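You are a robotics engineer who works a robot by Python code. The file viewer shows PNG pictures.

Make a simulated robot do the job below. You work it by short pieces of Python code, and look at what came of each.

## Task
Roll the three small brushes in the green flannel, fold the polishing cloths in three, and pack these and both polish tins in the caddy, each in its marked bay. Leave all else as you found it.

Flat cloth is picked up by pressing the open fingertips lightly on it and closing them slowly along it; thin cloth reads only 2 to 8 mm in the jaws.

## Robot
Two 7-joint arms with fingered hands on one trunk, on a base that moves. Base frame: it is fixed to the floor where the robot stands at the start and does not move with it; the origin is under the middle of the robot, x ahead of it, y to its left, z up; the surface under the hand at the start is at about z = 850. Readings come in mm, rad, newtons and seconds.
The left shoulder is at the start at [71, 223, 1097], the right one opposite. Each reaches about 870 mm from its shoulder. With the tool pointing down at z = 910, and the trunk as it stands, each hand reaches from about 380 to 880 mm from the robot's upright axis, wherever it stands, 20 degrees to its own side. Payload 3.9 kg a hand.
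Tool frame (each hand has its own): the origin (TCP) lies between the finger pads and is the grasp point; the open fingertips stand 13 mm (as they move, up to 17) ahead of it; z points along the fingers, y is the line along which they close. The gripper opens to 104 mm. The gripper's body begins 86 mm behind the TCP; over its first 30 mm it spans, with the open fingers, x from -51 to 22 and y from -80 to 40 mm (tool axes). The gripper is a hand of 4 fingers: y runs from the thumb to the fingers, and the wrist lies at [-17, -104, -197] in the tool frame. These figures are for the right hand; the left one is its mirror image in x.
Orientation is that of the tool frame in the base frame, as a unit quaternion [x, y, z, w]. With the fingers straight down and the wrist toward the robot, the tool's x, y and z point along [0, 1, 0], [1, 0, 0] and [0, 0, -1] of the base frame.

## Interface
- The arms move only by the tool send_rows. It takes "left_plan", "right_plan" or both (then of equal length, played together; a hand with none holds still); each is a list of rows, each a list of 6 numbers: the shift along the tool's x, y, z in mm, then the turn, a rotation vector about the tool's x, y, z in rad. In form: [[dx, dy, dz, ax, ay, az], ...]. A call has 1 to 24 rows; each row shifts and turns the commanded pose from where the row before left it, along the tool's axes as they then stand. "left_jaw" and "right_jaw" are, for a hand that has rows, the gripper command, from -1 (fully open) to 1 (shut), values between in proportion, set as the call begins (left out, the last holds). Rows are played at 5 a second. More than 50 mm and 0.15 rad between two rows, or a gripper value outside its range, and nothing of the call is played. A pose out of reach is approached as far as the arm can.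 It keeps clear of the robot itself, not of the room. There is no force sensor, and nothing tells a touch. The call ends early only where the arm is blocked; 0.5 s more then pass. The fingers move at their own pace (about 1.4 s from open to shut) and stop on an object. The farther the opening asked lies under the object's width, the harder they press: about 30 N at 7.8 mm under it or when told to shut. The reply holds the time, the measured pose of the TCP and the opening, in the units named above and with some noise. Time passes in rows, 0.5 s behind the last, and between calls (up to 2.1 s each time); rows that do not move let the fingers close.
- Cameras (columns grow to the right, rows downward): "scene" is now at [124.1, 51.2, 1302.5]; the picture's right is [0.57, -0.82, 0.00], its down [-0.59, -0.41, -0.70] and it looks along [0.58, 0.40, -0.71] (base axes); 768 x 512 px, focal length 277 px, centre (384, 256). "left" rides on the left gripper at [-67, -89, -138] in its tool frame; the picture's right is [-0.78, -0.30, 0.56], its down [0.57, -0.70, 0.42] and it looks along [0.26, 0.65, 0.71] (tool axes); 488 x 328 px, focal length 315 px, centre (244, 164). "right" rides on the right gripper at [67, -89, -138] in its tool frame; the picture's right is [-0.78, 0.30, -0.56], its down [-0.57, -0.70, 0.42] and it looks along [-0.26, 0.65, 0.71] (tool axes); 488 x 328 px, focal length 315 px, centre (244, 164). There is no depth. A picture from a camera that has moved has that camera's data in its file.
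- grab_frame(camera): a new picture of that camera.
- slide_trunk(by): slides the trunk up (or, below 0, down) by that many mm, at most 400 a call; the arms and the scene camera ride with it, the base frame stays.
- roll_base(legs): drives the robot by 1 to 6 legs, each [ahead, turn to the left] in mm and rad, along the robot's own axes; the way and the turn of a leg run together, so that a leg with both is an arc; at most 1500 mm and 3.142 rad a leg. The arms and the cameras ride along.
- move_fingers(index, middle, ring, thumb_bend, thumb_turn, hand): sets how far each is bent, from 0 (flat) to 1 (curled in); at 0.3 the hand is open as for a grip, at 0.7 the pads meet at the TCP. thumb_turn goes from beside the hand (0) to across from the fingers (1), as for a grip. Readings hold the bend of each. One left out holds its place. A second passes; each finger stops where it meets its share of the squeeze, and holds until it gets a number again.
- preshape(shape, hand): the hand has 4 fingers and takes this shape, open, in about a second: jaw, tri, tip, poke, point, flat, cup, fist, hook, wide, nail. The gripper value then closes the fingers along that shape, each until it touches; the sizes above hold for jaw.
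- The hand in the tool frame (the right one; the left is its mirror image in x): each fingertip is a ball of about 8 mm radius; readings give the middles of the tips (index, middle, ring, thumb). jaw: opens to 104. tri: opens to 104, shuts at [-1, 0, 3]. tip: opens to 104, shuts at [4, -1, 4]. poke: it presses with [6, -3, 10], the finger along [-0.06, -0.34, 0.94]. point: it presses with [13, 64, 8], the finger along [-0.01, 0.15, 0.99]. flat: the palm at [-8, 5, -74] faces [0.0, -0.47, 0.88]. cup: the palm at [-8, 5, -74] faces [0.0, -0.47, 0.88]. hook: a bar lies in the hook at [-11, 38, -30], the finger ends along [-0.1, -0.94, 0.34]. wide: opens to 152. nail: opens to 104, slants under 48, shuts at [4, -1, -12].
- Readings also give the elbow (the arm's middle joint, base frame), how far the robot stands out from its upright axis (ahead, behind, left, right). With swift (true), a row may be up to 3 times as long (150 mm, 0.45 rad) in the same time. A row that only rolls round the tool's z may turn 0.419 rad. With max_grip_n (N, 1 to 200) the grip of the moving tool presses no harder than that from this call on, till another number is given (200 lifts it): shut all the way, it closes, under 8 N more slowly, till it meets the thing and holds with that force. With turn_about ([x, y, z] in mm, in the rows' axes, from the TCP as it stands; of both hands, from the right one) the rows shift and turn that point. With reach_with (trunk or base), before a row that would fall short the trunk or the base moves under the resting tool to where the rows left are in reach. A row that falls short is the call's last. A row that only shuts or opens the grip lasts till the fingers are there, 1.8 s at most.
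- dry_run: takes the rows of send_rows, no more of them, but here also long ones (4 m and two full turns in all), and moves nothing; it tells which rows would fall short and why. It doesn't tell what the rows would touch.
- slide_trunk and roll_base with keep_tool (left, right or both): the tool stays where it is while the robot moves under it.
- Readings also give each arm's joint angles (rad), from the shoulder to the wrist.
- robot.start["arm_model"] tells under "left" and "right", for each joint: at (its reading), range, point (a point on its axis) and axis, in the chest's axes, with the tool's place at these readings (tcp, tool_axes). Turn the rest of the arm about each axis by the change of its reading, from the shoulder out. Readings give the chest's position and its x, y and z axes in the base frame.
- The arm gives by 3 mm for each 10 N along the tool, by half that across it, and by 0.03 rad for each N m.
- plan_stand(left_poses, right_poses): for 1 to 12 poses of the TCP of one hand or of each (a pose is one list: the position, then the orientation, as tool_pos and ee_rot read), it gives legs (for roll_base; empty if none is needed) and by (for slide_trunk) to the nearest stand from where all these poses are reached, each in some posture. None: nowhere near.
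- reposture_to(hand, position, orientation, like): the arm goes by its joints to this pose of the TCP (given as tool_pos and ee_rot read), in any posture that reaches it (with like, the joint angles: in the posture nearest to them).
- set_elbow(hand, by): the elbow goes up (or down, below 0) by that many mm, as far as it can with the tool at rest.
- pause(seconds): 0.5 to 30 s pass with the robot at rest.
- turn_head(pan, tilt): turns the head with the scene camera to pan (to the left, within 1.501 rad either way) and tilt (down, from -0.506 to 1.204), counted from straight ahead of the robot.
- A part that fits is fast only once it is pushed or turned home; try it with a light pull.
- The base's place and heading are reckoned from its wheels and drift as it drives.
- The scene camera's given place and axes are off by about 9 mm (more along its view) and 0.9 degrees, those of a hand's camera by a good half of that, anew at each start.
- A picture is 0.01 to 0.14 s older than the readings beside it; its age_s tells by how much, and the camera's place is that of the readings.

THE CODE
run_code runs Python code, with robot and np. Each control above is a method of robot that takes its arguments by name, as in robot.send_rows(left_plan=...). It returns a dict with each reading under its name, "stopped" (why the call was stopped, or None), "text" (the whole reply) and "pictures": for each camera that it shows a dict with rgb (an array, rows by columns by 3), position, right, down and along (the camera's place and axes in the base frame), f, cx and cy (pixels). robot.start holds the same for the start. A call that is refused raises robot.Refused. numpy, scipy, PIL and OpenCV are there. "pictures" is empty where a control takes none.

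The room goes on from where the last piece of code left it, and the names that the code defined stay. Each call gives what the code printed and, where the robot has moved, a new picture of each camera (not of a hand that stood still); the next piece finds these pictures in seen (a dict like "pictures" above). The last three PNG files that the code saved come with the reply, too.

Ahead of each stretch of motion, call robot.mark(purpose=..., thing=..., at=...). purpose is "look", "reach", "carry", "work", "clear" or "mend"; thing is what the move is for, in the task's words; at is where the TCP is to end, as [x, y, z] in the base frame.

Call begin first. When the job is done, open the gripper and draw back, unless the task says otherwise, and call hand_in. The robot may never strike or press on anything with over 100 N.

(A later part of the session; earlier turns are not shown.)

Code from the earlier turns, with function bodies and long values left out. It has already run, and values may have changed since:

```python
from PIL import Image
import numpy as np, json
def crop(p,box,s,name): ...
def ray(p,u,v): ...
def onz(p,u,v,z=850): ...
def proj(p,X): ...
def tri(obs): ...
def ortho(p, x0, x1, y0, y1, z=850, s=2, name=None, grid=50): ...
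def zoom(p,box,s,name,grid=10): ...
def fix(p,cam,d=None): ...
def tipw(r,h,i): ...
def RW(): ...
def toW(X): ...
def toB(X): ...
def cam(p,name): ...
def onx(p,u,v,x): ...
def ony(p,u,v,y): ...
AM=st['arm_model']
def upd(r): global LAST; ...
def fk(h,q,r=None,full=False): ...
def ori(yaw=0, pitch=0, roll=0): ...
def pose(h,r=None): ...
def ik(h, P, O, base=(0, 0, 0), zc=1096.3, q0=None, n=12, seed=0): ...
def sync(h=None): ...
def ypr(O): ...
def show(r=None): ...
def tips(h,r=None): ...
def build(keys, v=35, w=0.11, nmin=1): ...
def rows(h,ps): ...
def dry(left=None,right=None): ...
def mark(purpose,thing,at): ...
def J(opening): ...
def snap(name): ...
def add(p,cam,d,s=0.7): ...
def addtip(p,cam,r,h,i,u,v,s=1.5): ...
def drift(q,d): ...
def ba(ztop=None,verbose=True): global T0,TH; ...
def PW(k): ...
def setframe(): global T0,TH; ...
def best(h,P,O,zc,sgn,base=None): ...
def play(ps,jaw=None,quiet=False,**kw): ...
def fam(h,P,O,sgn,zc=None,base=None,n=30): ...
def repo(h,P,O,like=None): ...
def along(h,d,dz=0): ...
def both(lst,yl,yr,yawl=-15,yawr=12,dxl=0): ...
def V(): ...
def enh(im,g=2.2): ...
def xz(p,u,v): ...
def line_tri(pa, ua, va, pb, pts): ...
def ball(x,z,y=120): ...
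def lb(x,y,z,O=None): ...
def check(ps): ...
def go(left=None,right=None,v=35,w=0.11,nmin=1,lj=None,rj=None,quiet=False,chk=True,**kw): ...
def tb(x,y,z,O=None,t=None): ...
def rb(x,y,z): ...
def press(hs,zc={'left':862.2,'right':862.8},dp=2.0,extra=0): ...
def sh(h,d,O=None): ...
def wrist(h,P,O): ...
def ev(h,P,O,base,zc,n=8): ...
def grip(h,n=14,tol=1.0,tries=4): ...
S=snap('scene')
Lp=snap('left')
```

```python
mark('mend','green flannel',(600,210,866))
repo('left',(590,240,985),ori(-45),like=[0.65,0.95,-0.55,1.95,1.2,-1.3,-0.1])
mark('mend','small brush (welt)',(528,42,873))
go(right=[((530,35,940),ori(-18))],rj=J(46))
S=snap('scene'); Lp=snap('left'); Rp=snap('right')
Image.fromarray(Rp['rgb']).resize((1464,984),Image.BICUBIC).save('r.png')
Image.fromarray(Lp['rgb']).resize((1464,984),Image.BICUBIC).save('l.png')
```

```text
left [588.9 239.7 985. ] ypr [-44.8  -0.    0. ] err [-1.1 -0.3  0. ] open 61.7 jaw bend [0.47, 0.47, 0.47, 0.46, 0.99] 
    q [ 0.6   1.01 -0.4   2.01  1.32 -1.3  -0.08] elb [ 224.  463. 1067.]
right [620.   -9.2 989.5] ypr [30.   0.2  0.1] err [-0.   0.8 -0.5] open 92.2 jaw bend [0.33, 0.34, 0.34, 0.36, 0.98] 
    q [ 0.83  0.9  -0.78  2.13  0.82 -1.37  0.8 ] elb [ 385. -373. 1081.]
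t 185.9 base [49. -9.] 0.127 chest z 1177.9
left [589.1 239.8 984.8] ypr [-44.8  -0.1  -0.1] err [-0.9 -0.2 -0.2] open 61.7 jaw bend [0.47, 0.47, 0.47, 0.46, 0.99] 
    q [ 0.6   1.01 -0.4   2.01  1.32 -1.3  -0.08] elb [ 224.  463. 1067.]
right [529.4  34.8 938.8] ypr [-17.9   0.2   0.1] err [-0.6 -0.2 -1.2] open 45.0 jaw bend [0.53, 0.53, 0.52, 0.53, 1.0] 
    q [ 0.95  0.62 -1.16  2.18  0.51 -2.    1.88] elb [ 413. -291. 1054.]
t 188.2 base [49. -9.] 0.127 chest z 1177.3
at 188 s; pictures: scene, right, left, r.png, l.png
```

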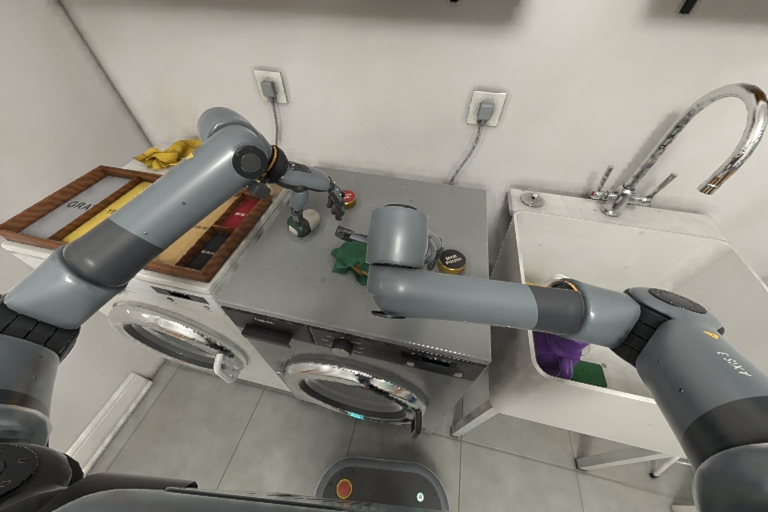

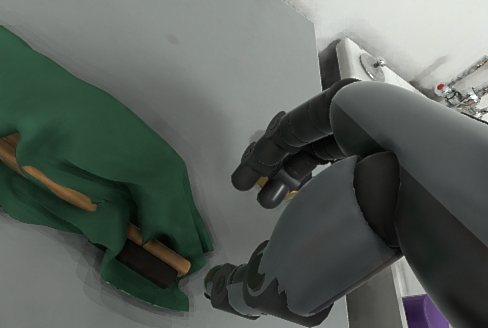

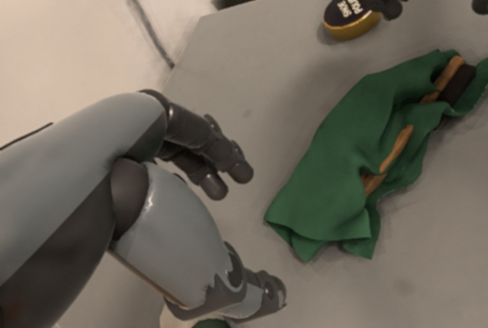

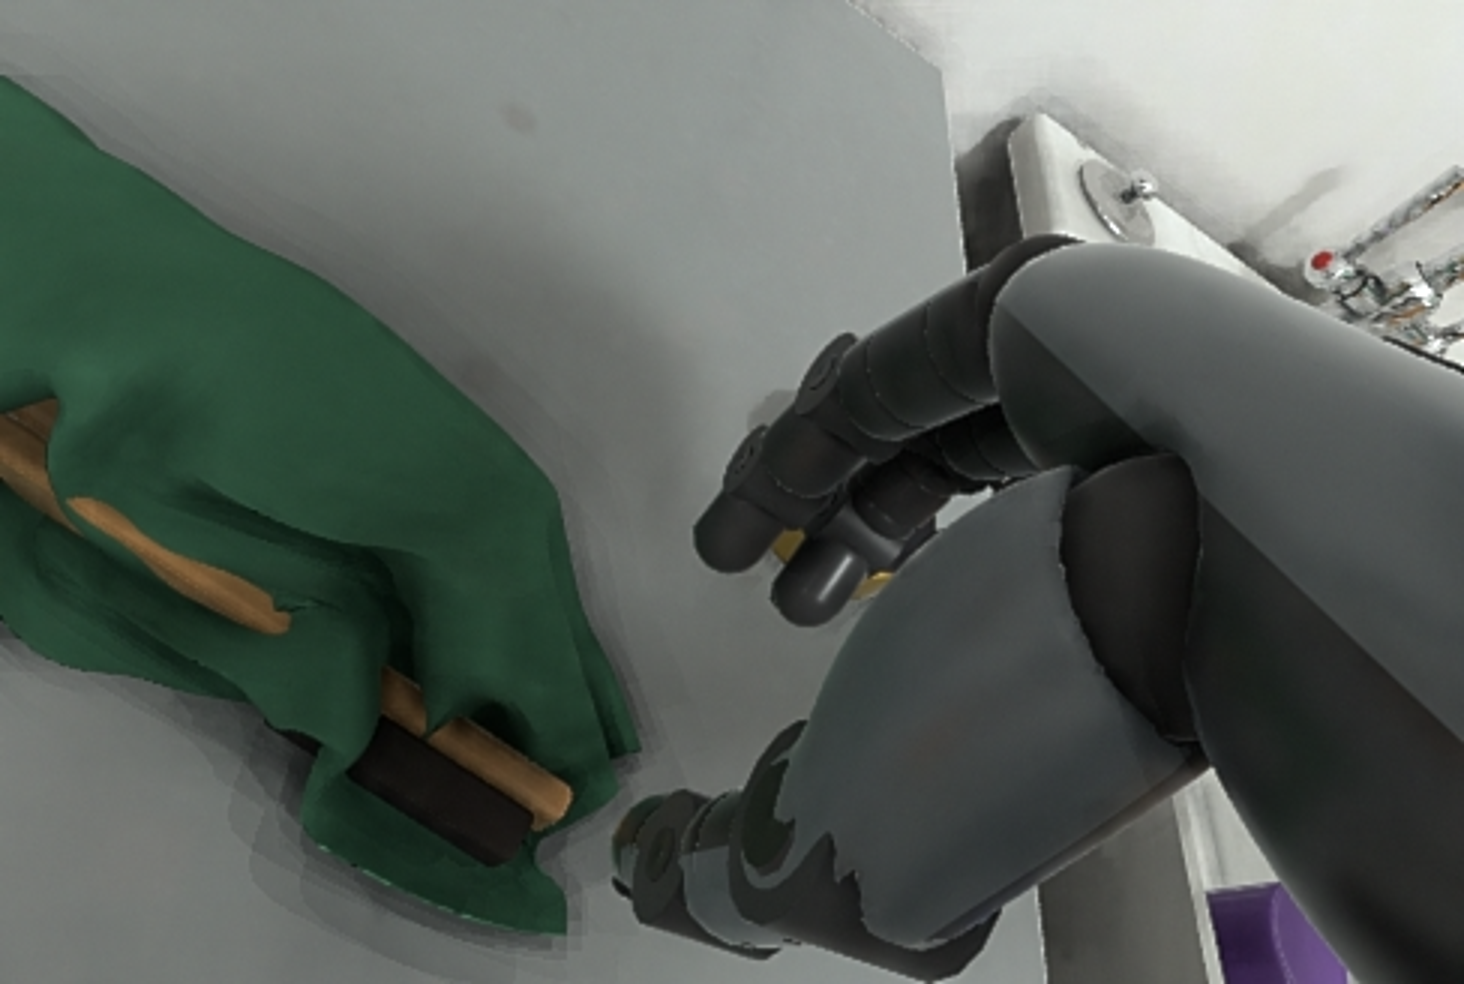

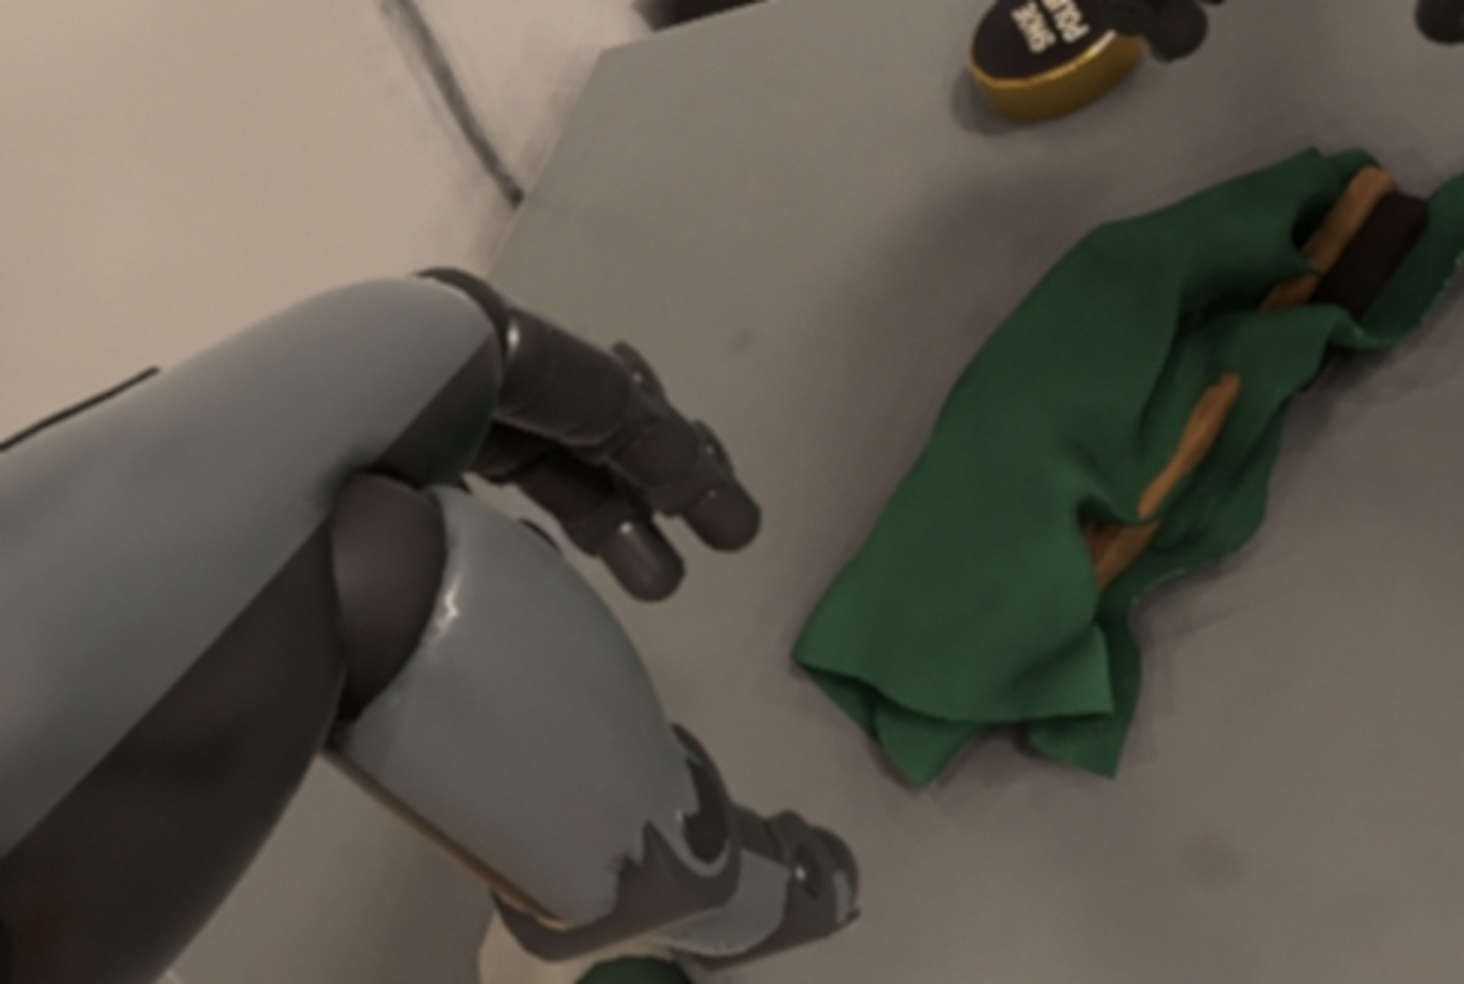

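```python
def T2(a,b,s=3,pa=None,pb=None):
    P,e=tri([(pa or Rp,a[0]/s,a[1]/s),(pb or Lp,b[0]/s,b[1]/s)]); print(P.round(1),np.round(e,1).tolist()); return P
T2((570,797),(1385,172))   # wood end top
T2((517,860),(1428,207))   # bristle corner
T2((535,815),(1398,195))   # bristle/wood junction
T2((428,735),(1320,272))   # cloth spike on wood
T2((290,622),(1235,378))   # handle patch end
T2((72,500),(1143,515))
T2((612,790),(1365,152))   # cloth corner behind
T2((638,750),(1313,150))
T2((555,490),(1100,228))
zoom(Rp,(80,190,230,320),7,'zr.png'); zoom(Lp,(400,35,488,135),9,'zl.png')
for u,v in [(797,657),(920,785),(1115,775),(1110,710),(1035,740),(970,720),(870,690)]:
    print(u,v,onz(Lp,u/3,v/3,853).round(),onz(Lp,u/3,v/3,870).round())
print(tips('right').round(1))
```

```text
[521.6  37.  874. ] [[-1.2, 2.6], [-2.3, -0.6]]
[510.1  42.4 863. ] [[-0.3, 0.8], [-0.7, -0.1]]
[517.5  43.2 870.7] [[-0.9, 2.1], [-1.9, -0.4]]
[530.8  70.4 872.7] [[-0.0, 0.0], [-0.0, -0.0]]
[547.9 103.4 869.7] [[-0.9, 1.4], [-1.2, -0.5]]
[563.2 148.3 867.3] [[-0.2, 0.3], [-0.3, -0.1]]
[528.1  22.6 866.3] [[-0.5, 1.1], [-1.0, -0.3]]
[543.6  10.6 855.8] [[0.1, -0.3], [0.2, 0.1]]
[595.3  53.9 879.7] [[-0.4, 0.5], [-0.4, -0.3]]
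797 657 [671. 211. 853.] [659. 214. 870.]
920 785 [612. 240. 853.] [603. 241. 870.]
1115 775 [558. 220. 853.] [553. 222. 870.]
1110 710 [563. 203. 853.] [558. 206. 870.]
1035 740 [581. 217. 853.] [575. 219. 870.]
970 720 [602. 216. 853.] [594. 219. 870.]
870 690 [638. 216. 853.] [629. 218. 870.]
[[561.2  35.5 935. ]
 [555.4  15.3 934.9]
 [549.3  -5.5 938.8]
 [499.8  44.  935.8]]
at 188 s; pictures: zr.png, zl.png
```

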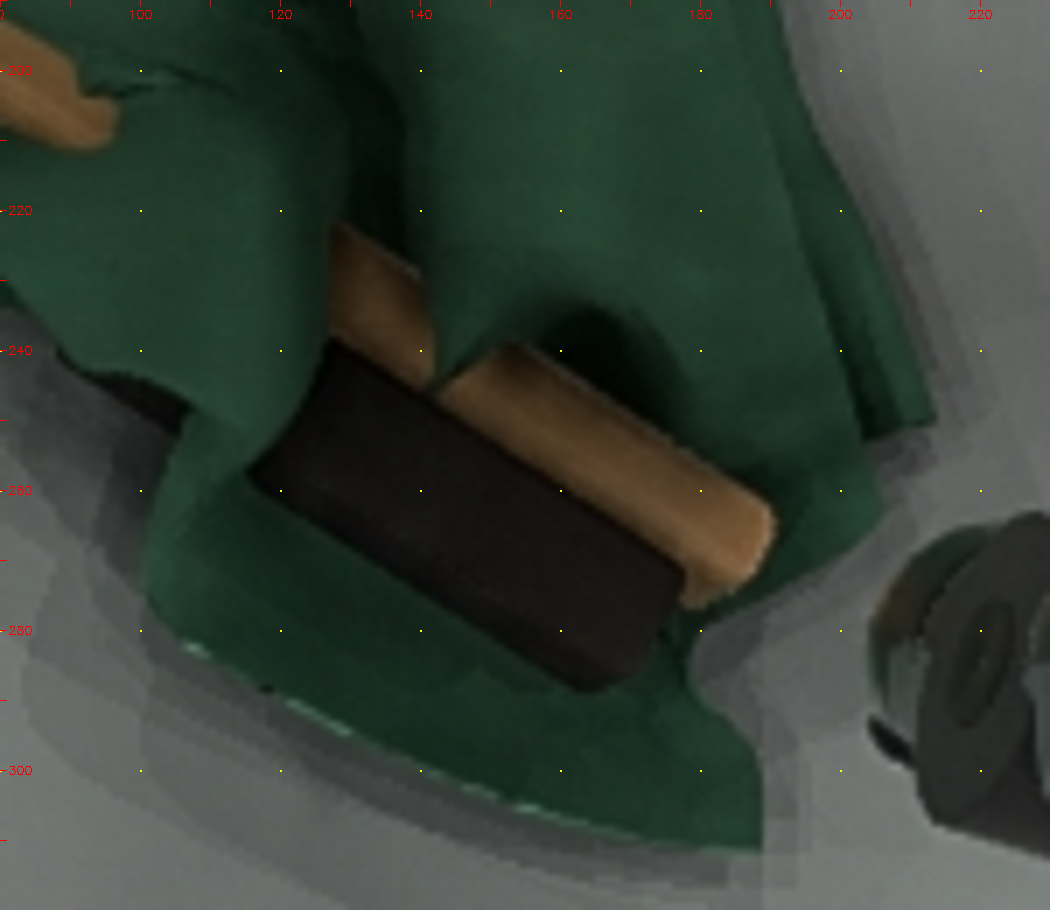

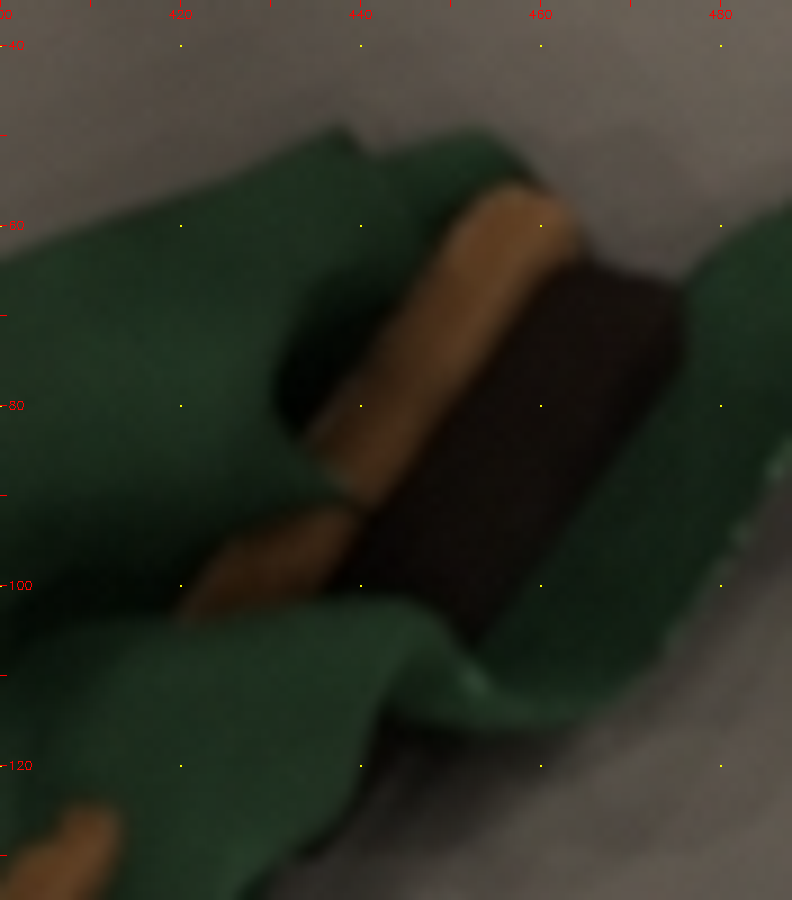

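```python
mark('mend','small brush (welt)',(522,50,871))
upd(robot.preshape(shape='tip',hand='right'))
Or=ori(-20)
tp=np.array([4,-1,4.])
Pg=np.array([522.5,49,867])-Or.apply(tp); print(Pg)
go(left=[((604,206,915),ori(-45)),((606,204,878),ori(-45))],right=[(Pg+[0,0,45],Or),(Pg+[0,0,22],Or)],v=[20,12],lj=J(4),rj=J(33))
print(tips('right').round(1),tips('left').round(1))
S=snap('scene'); Lp=snap('left'); Rp=snap('right')
Image.fromarray(Rp['rgb']).resize((1464,984),Image.BICUBIC).save('r.png')
Image.fromarray(Lp['rgb']).resize((1464,984),Image.BICUBIC).save('l.png')
```

```text
[522.07161205  44.89920937 871.        ]
left [606.1 203.5 877. ] ypr [-44.8   0.   -0.2] err [ 0.1 -0.5 -1. ] open 6.8 jaw bend [0.69, 0.68, 0.69, 0.66, 1.0] 
    q [ 0.55  0.87 -0.6   1.9   1.11 -1.12 -0.11] elb [ 227.  438. 1025.]
right [522.8  45.2 894.2] ypr [-19.9   0.2  -0. ] err [0.8 0.3 1.2] open 33.1 tip bend [0.58, 0.93, 0.95, 0.58, 1.0] 
    q [ 1.12  0.66 -1.41  2.15  0.62 -1.86  2.13] elb [ 430. -285. 1098.]
t 191.5 base [49. -9.] 0.127 chest z 1177.2
[[547.3  45.9 889. ]
 [516.   35.6 941.2]
 [505.8  19.3 947.9]
 [499.5  54.  891.1]] [[607.9 190.9 872.5]
 [621.9 203.9 873.1]
 [634.7 217.4 876.7]
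 [597.8 212.  875.1]]
at 192 s; pictures: scene, right, left, r.png, l.png
```

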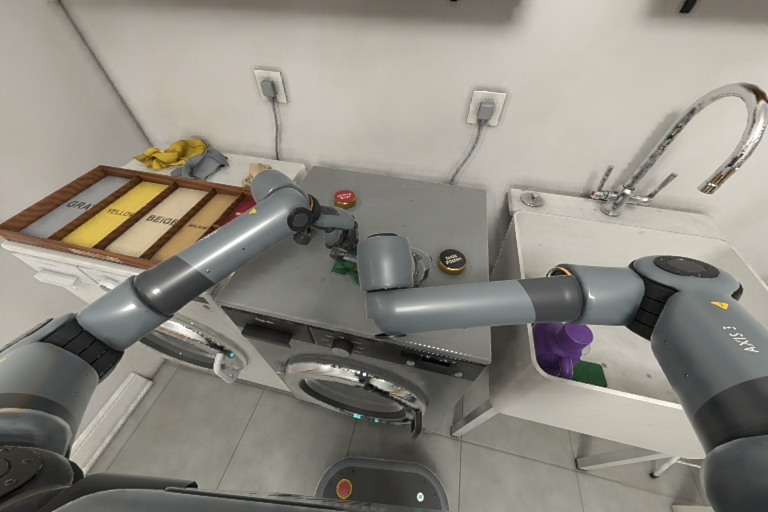

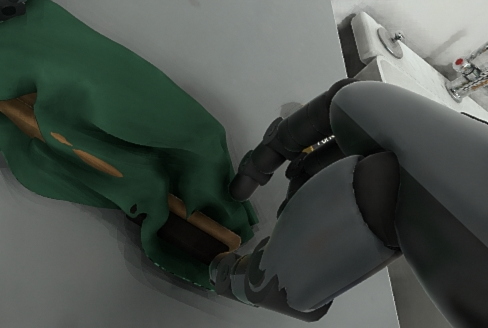

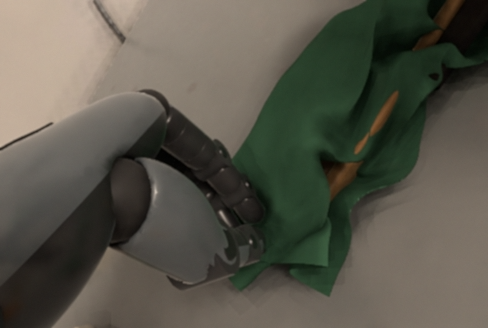

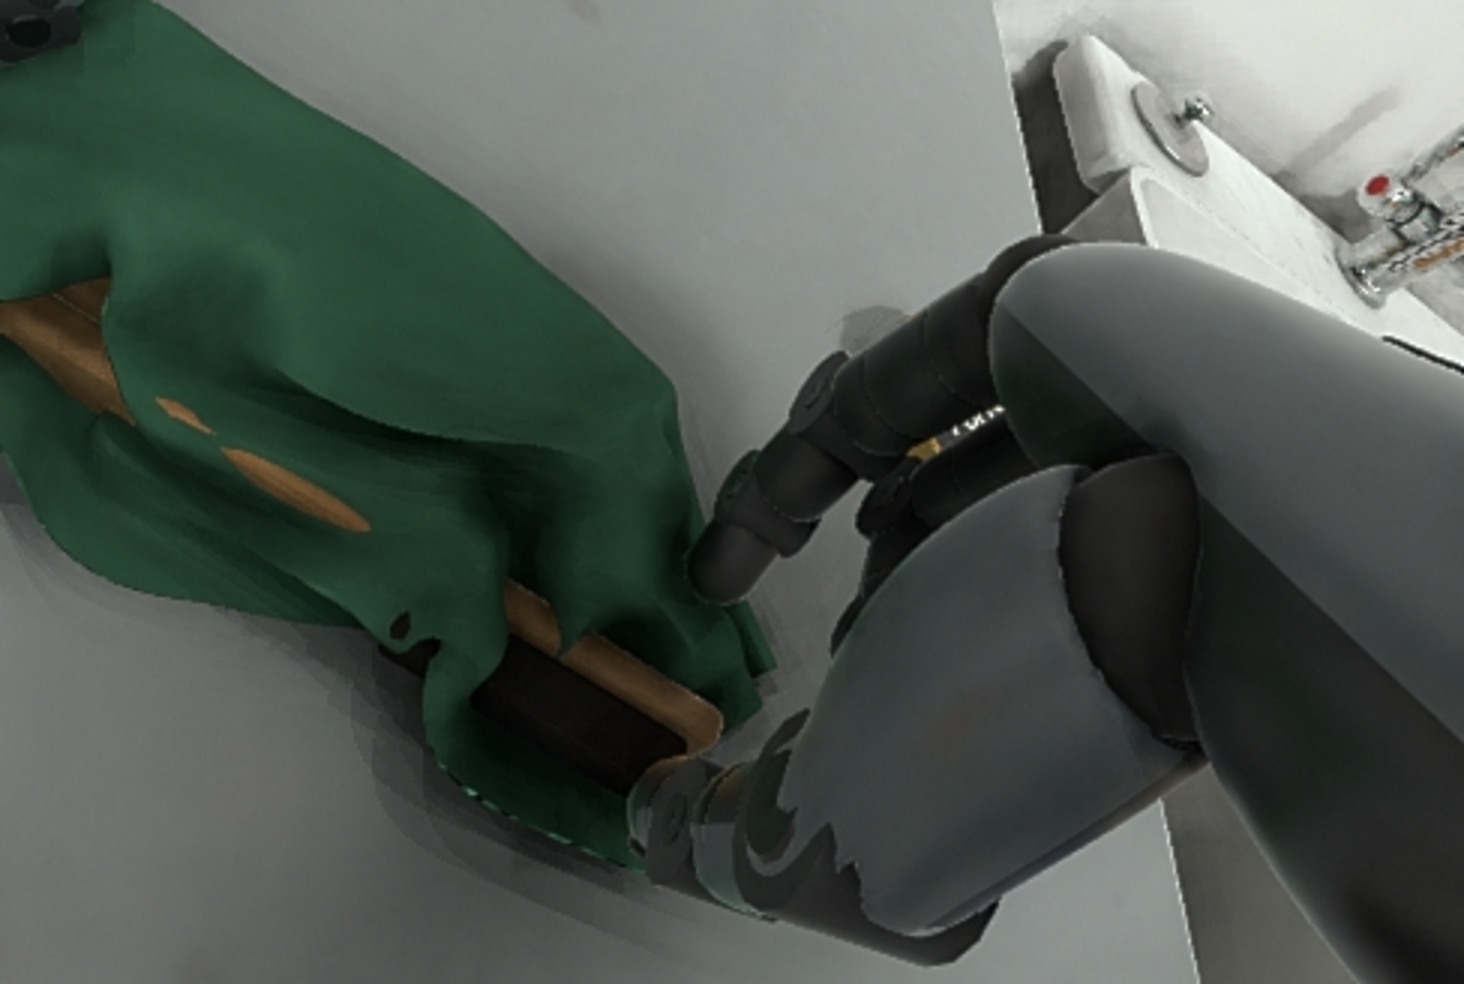

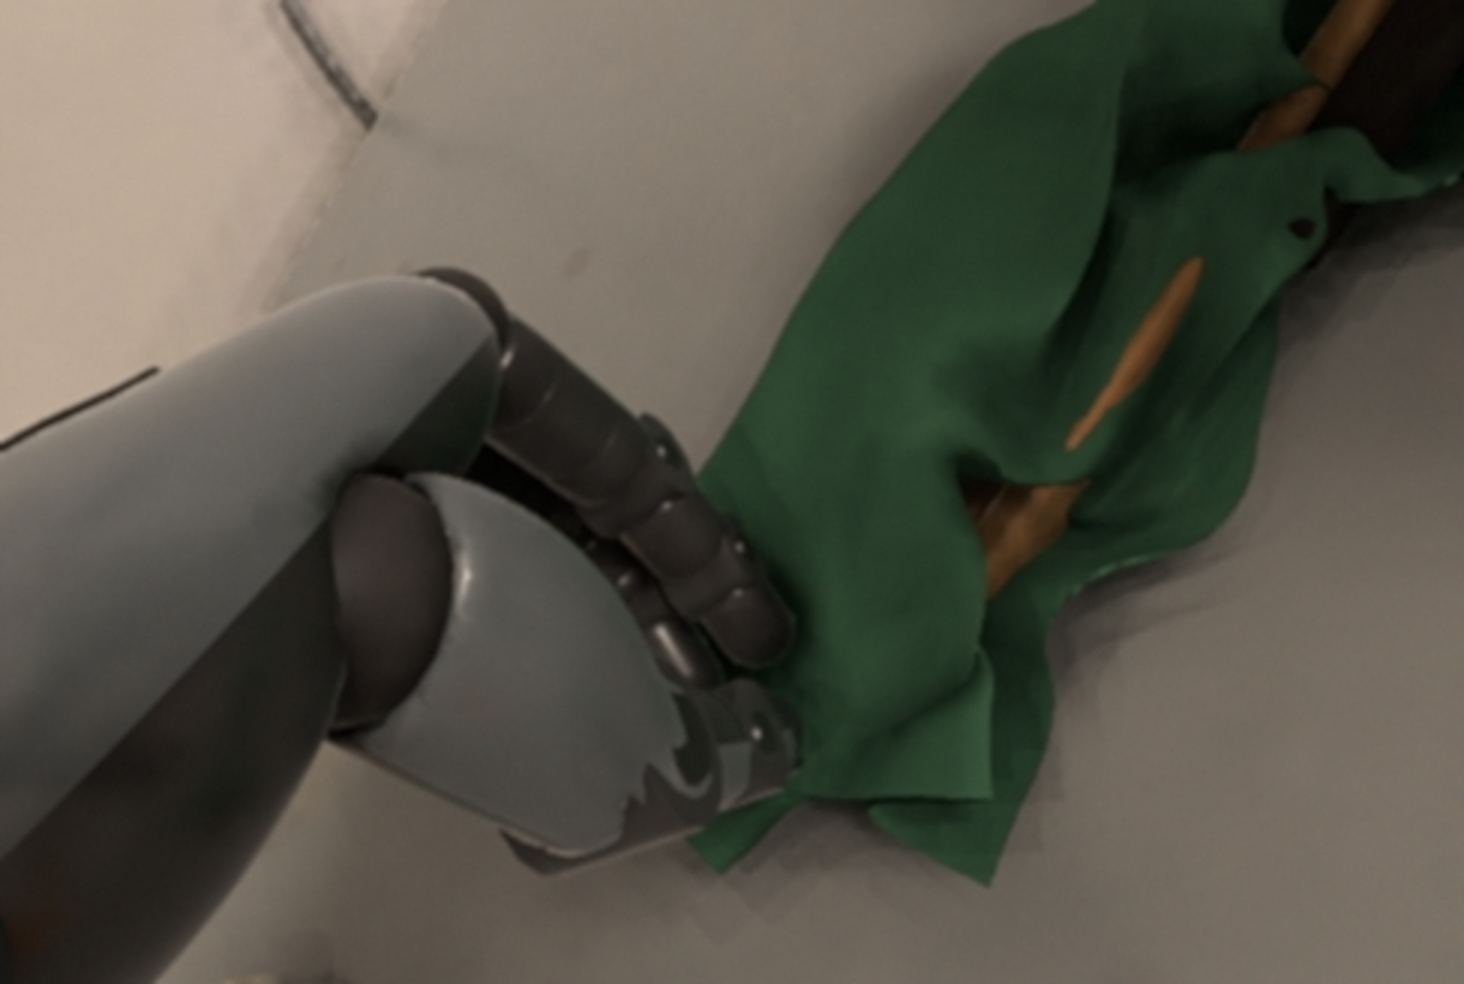

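```python
go(left=[((607,205,866),ori(-45))],right=[(Pg+[-1.5,0,0],Or)],v=8)
print(tips('right').round(1),tips('left').round(1))
Lp=snap('left'); Rp=snap('right')
Image.fromarray(Rp['rgb']).resize((1464,984),Image.BICUBIC).save('r.png')
```

```text
left [606.6 205.  865.8] ypr [-44.8  -0.1  -0.1] err [-0.4  0.  -0.2] open 2.5 jaw bend [0.71, 0.7, 0.71, 0.69, 1.0] 
    q [ 0.54  0.86 -0.61  1.88  1.1  -1.1  -0.12] elb [ 225.  434. 1026.]
right [520.1  46.  870.9] ypr [-19.9   0.2  -0. ] err [-0.4  1.1 -0.1] open 33.0 tip bend [0.58, 0.93, 0.95, 0.58, 1.0] 
    q [ 1.09  0.64 -1.45  2.12  0.58 -1.83  2.14] elb [ 429. -283. 1085.]
t 193.7 base [49. -9.] 0.127 chest z 1177.2
[[544.7  46.7 865.7]
 [513.3  36.4 917.9]
 [503.1  20.1 924.6]
 [496.8  54.8 867.8]] [[606.4 194.8 862.7]
 [619.7 207.9 863.5]
 [629.  224.9 865.6]
 [600.  211.3 862.9]]
at 194 s; pictures: scene, right, left, r.png
```

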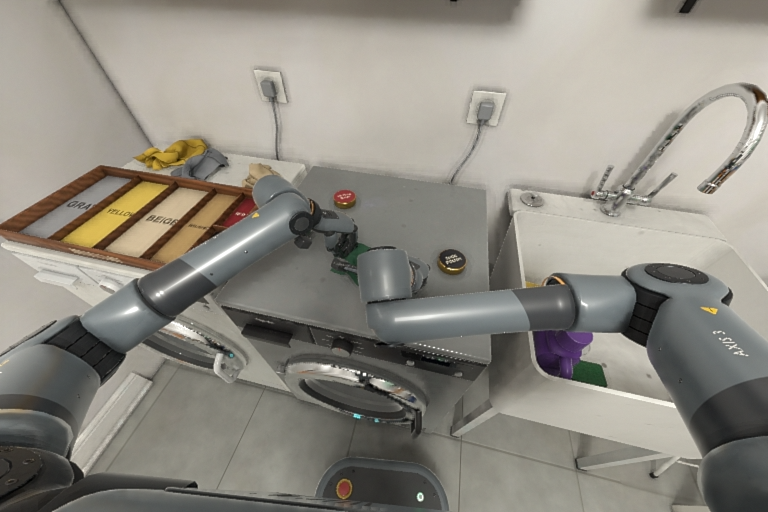

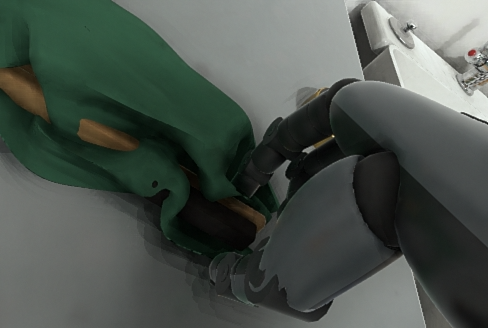

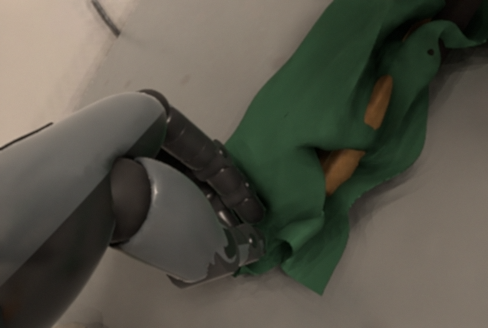

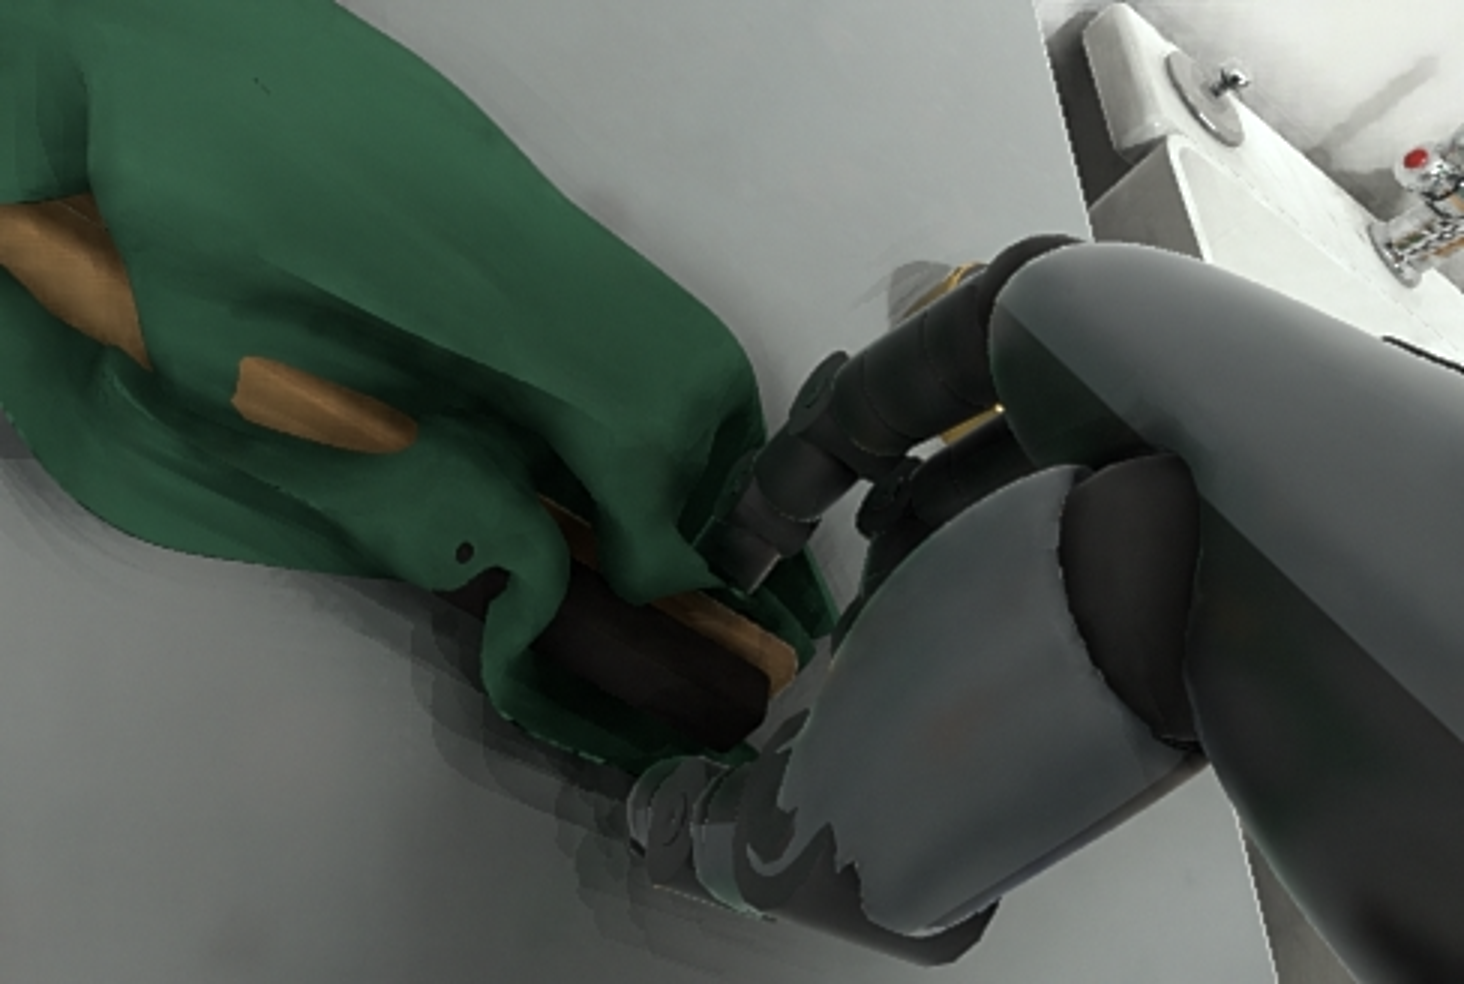

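```python
go(left=[((607,205,860),ori(-45))],right=[(Pg+[0,-1,-1.5],Or)],v=4)
grip('right',12)
print(tips('right').round(1))
ax=np.array([-0.36,-0.93,0])
go(right=[sh('right',ax*35+[0,0,4])],v=10)
Lp=snap('left'); Rp=snap('right')
Image.fromarray(Rp['rgb']).resize((1464,984),Image.BICUBIC).save('r.png')
Image.fromarray(Lp['rgb']).resize((1464,984),Image.BICUBIC).save('l.png')
```

```text
left [609.1 204.9 864.7] ypr [-44.8   0.3   0.1] err [ 2.1 -0.1  4.7] open 2.9 jaw bend [0.71, 0.71, 0.71, 0.68, 1.0] 
    q [ 0.54  0.85 -0.61  1.87  1.1  -1.09 -0.13] elb [ 224.  432. 1024.]
right [520.1  43.9 869.3] ypr [-19.9   0.1   0.1] err [-2.   0.  -0.2] open 34.7 tip bend [0.58, 0.93, 0.95, 0.57, 1.0] 
    q [ 1.09  0.65 -1.45  2.12  0.57 -1.82  2.14] elb [ 427. -285. 1088.]
t 194.5 base [49. -9.] 0.127 chest z 1175.7
open 24.6 [0.61, 0.93, 0.95, 0.6, 1.0] 195.3
open 14.4 [0.65, 0.93, 0.95, 0.6, 1.0] 196.0
open 14.4 [0.66, 0.97, 0.99, 0.6, 1.0] 196.8
[[536.6  47.3 864.6]
 [515.7  34.1 920.5]
 [505.   17.7 928.9]
 [500.3  50.4 866.2]]
left [606.5 204.8 864.5] ypr [-45.    0.3  -0.2] err [-0.5 -0.2  4.5] open 2.4 jaw bend [0.71, 0.71, 0.71, 0.68, 1.0] 
    q [ 0.53  0.85 -0.61  1.87  1.1  -1.09 -0.13] elb [ 224.  432. 1024.]
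right [509.1  11.7 873.2] ypr [-19.9   0.2   0.2] err [-0.4  0.4 -0.3] open 9.3 tip bend [0.67, 1.0, 1.0, 0.62, 1.0] 
    q [ 1.06  0.76 -1.46  2.24  0.55 -1.82  2.15] elb [ 417. -318. 1093.]
t 198.4 base [49. -9.] 0.127 chest z 1176.1
at 199 s; pictures: scene, right, r.png, l.png
```

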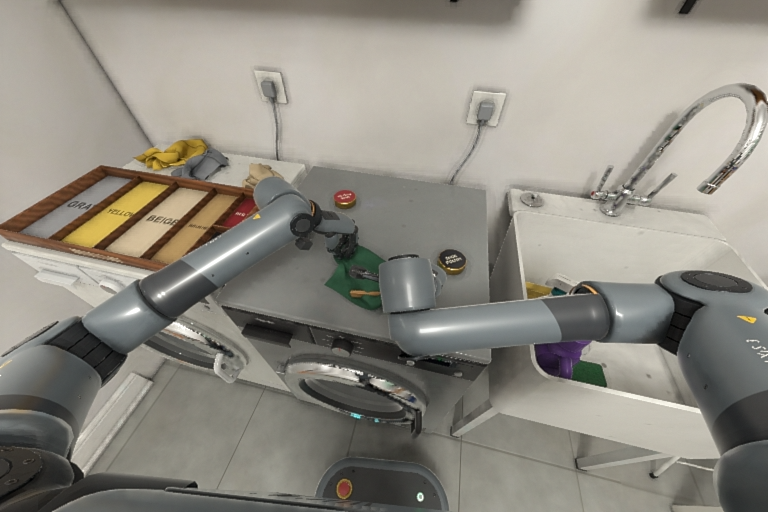

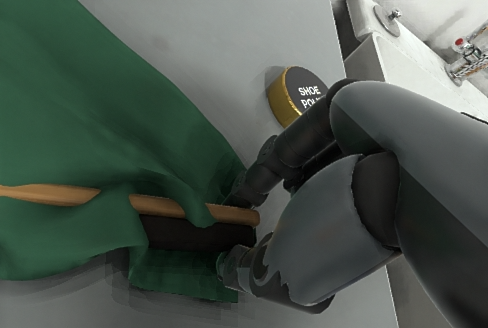

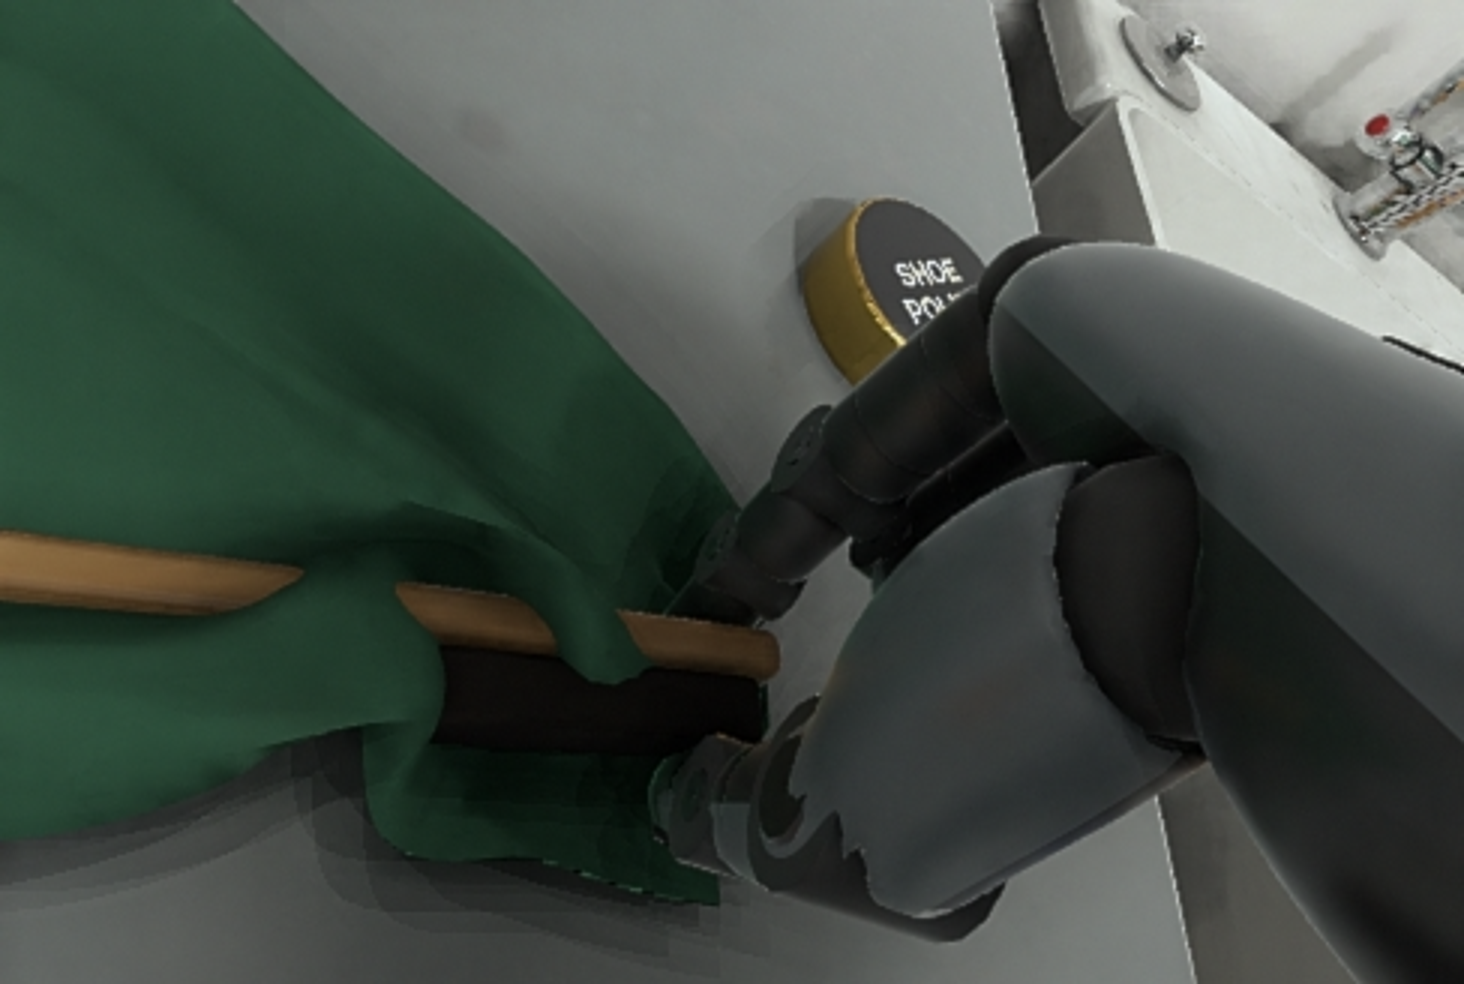

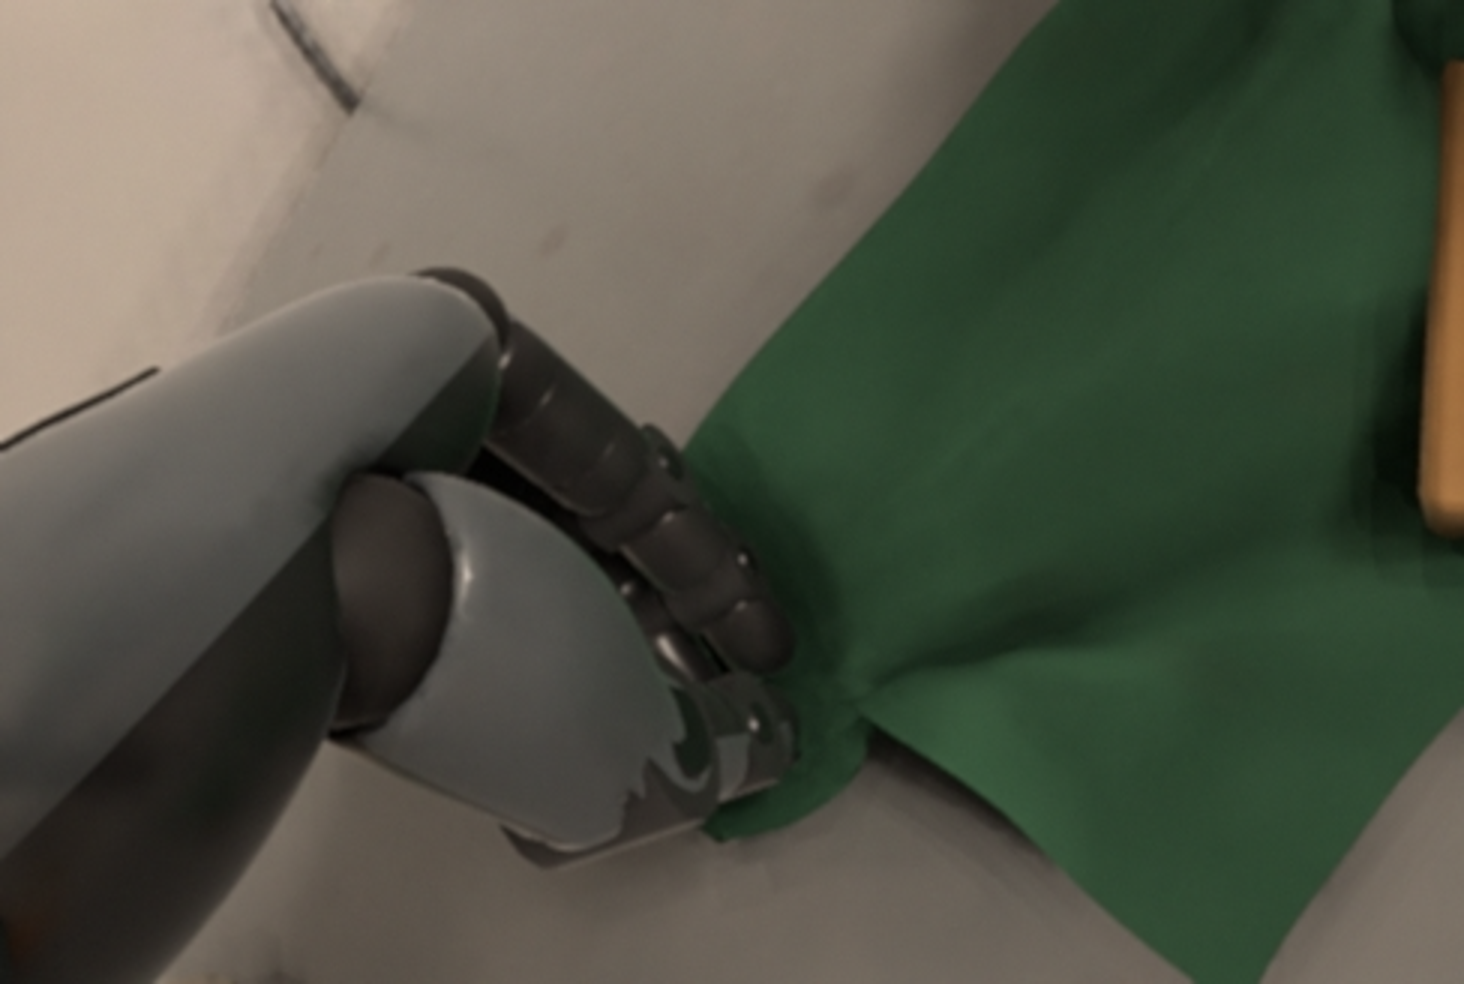

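```python
S=snap('scene')
zoom(S,(310,225,420,325),9,'z.png')
print(tips('right').round(1))
print(tri([(S,351,292.5),(Lp,1445/3,520/3)]))
for z in (860,870,880,890): print(z,onz(Rp,775/3,655/3,z).round(),onz(Rp,0,565/3,z).round(),onz(S,351,292.5,z).round(),onz(Lp,1445/3,520/3,z).round(),onz(Lp,1460/3,100/3,z).round())
```

```text
[[521.6  15.9 868.5]
 [503.    2.  931.3]
 [494.9 -15.3 937.4]
 [488.2  16.2 870. ]]
(array([503.00855781, 156.33717829, 862.27220589]), [array([-0.2,  0.1]), array([-0.9, -0.8])])
860 [525.  -7. 860.] [509. 123. 860.] [505. 157. 860.] [503. 156. 860.] [510.  80. 860.]
870 [520.   0. 870.] [505. 121. 870.] [499. 154. 870.] [502. 160. 870.] [508.  90. 870.]
880 [515.   8. 880.] [501. 120. 880.] [492. 151. 880.] [501. 165. 880.] [507.  99. 880.]
890 [510.  15. 890.] [498. 119. 890.] [486. 149. 890.] [501. 169. 890.] [506. 109. 890.]
at 199 s; pictures: z.png
```

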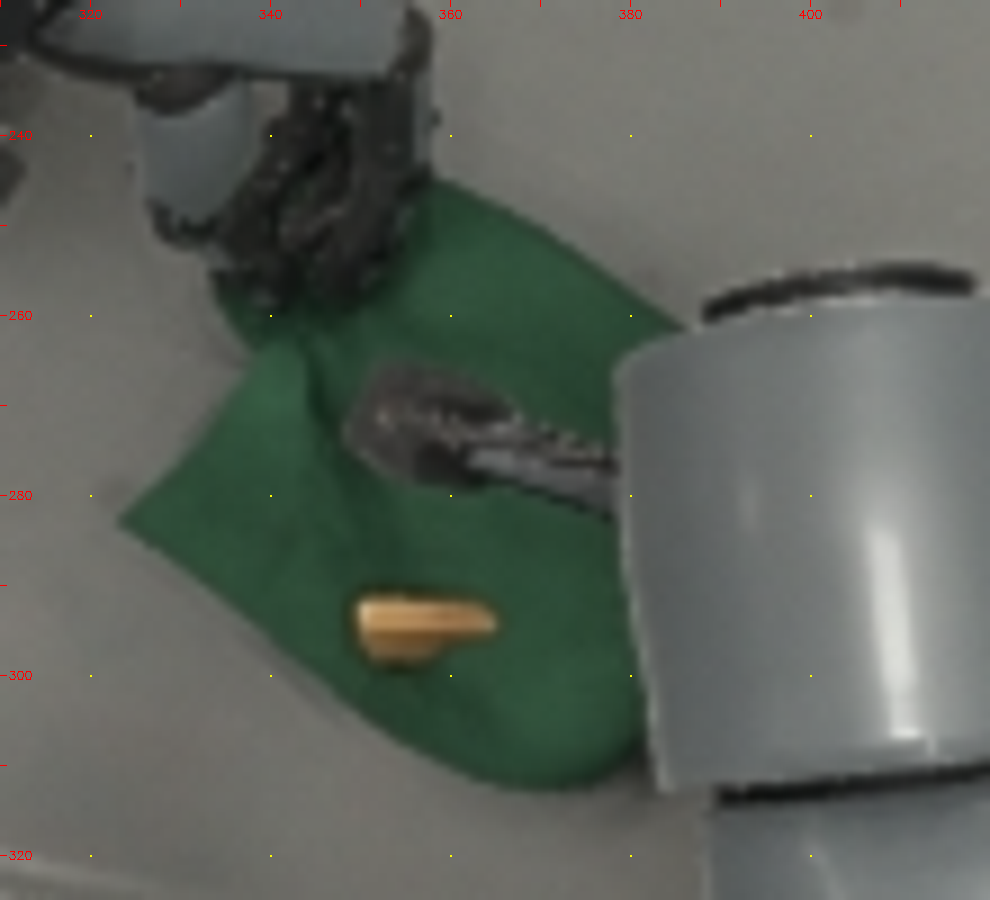

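```python
Lp=snap('left'); Rp=snap('right'); S=snap('scene')
Image.fromarray(Rp['rgb']).resize((1464,984),Image.BICUBIC).save('r.png')
Image.fromarray(Lp['rgb']).resize((976,656),Image.BICUBIC).save('l.png')
zoom(S,(310,225,420,325),9,'z.png')
upd(robot.grab_frame(camera='right')); show()
```

```text
left [606.5 204.8 864.5] ypr [-45.    0.3  -0.2] err [-0.5 -0.2  4.5] open 2.4 jaw bend [0.71, 0.71, 0.71, 0.68, 1.0] 
    q [ 0.53  0.85 -0.61  1.87  1.1  -1.09 -0.13] elb [ 224.  432. 1024.]
right [509.1  11.7 873.2] ypr [-19.9   0.2   0.2] err [-0.4  0.4 -0.3] open 9.3 tip bend [0.67, 1.0, 1.0, 0.62, 1.0] 
    q [ 1.06  0.76 -1.46  2.24  0.55 -1.82  2.15] elb [ 417. -318. 1093.]
t 198.4 base [49. -9.] 0.127 chest z 1176.1
at 199 s; pictures: r.png, l.png, z.png
```

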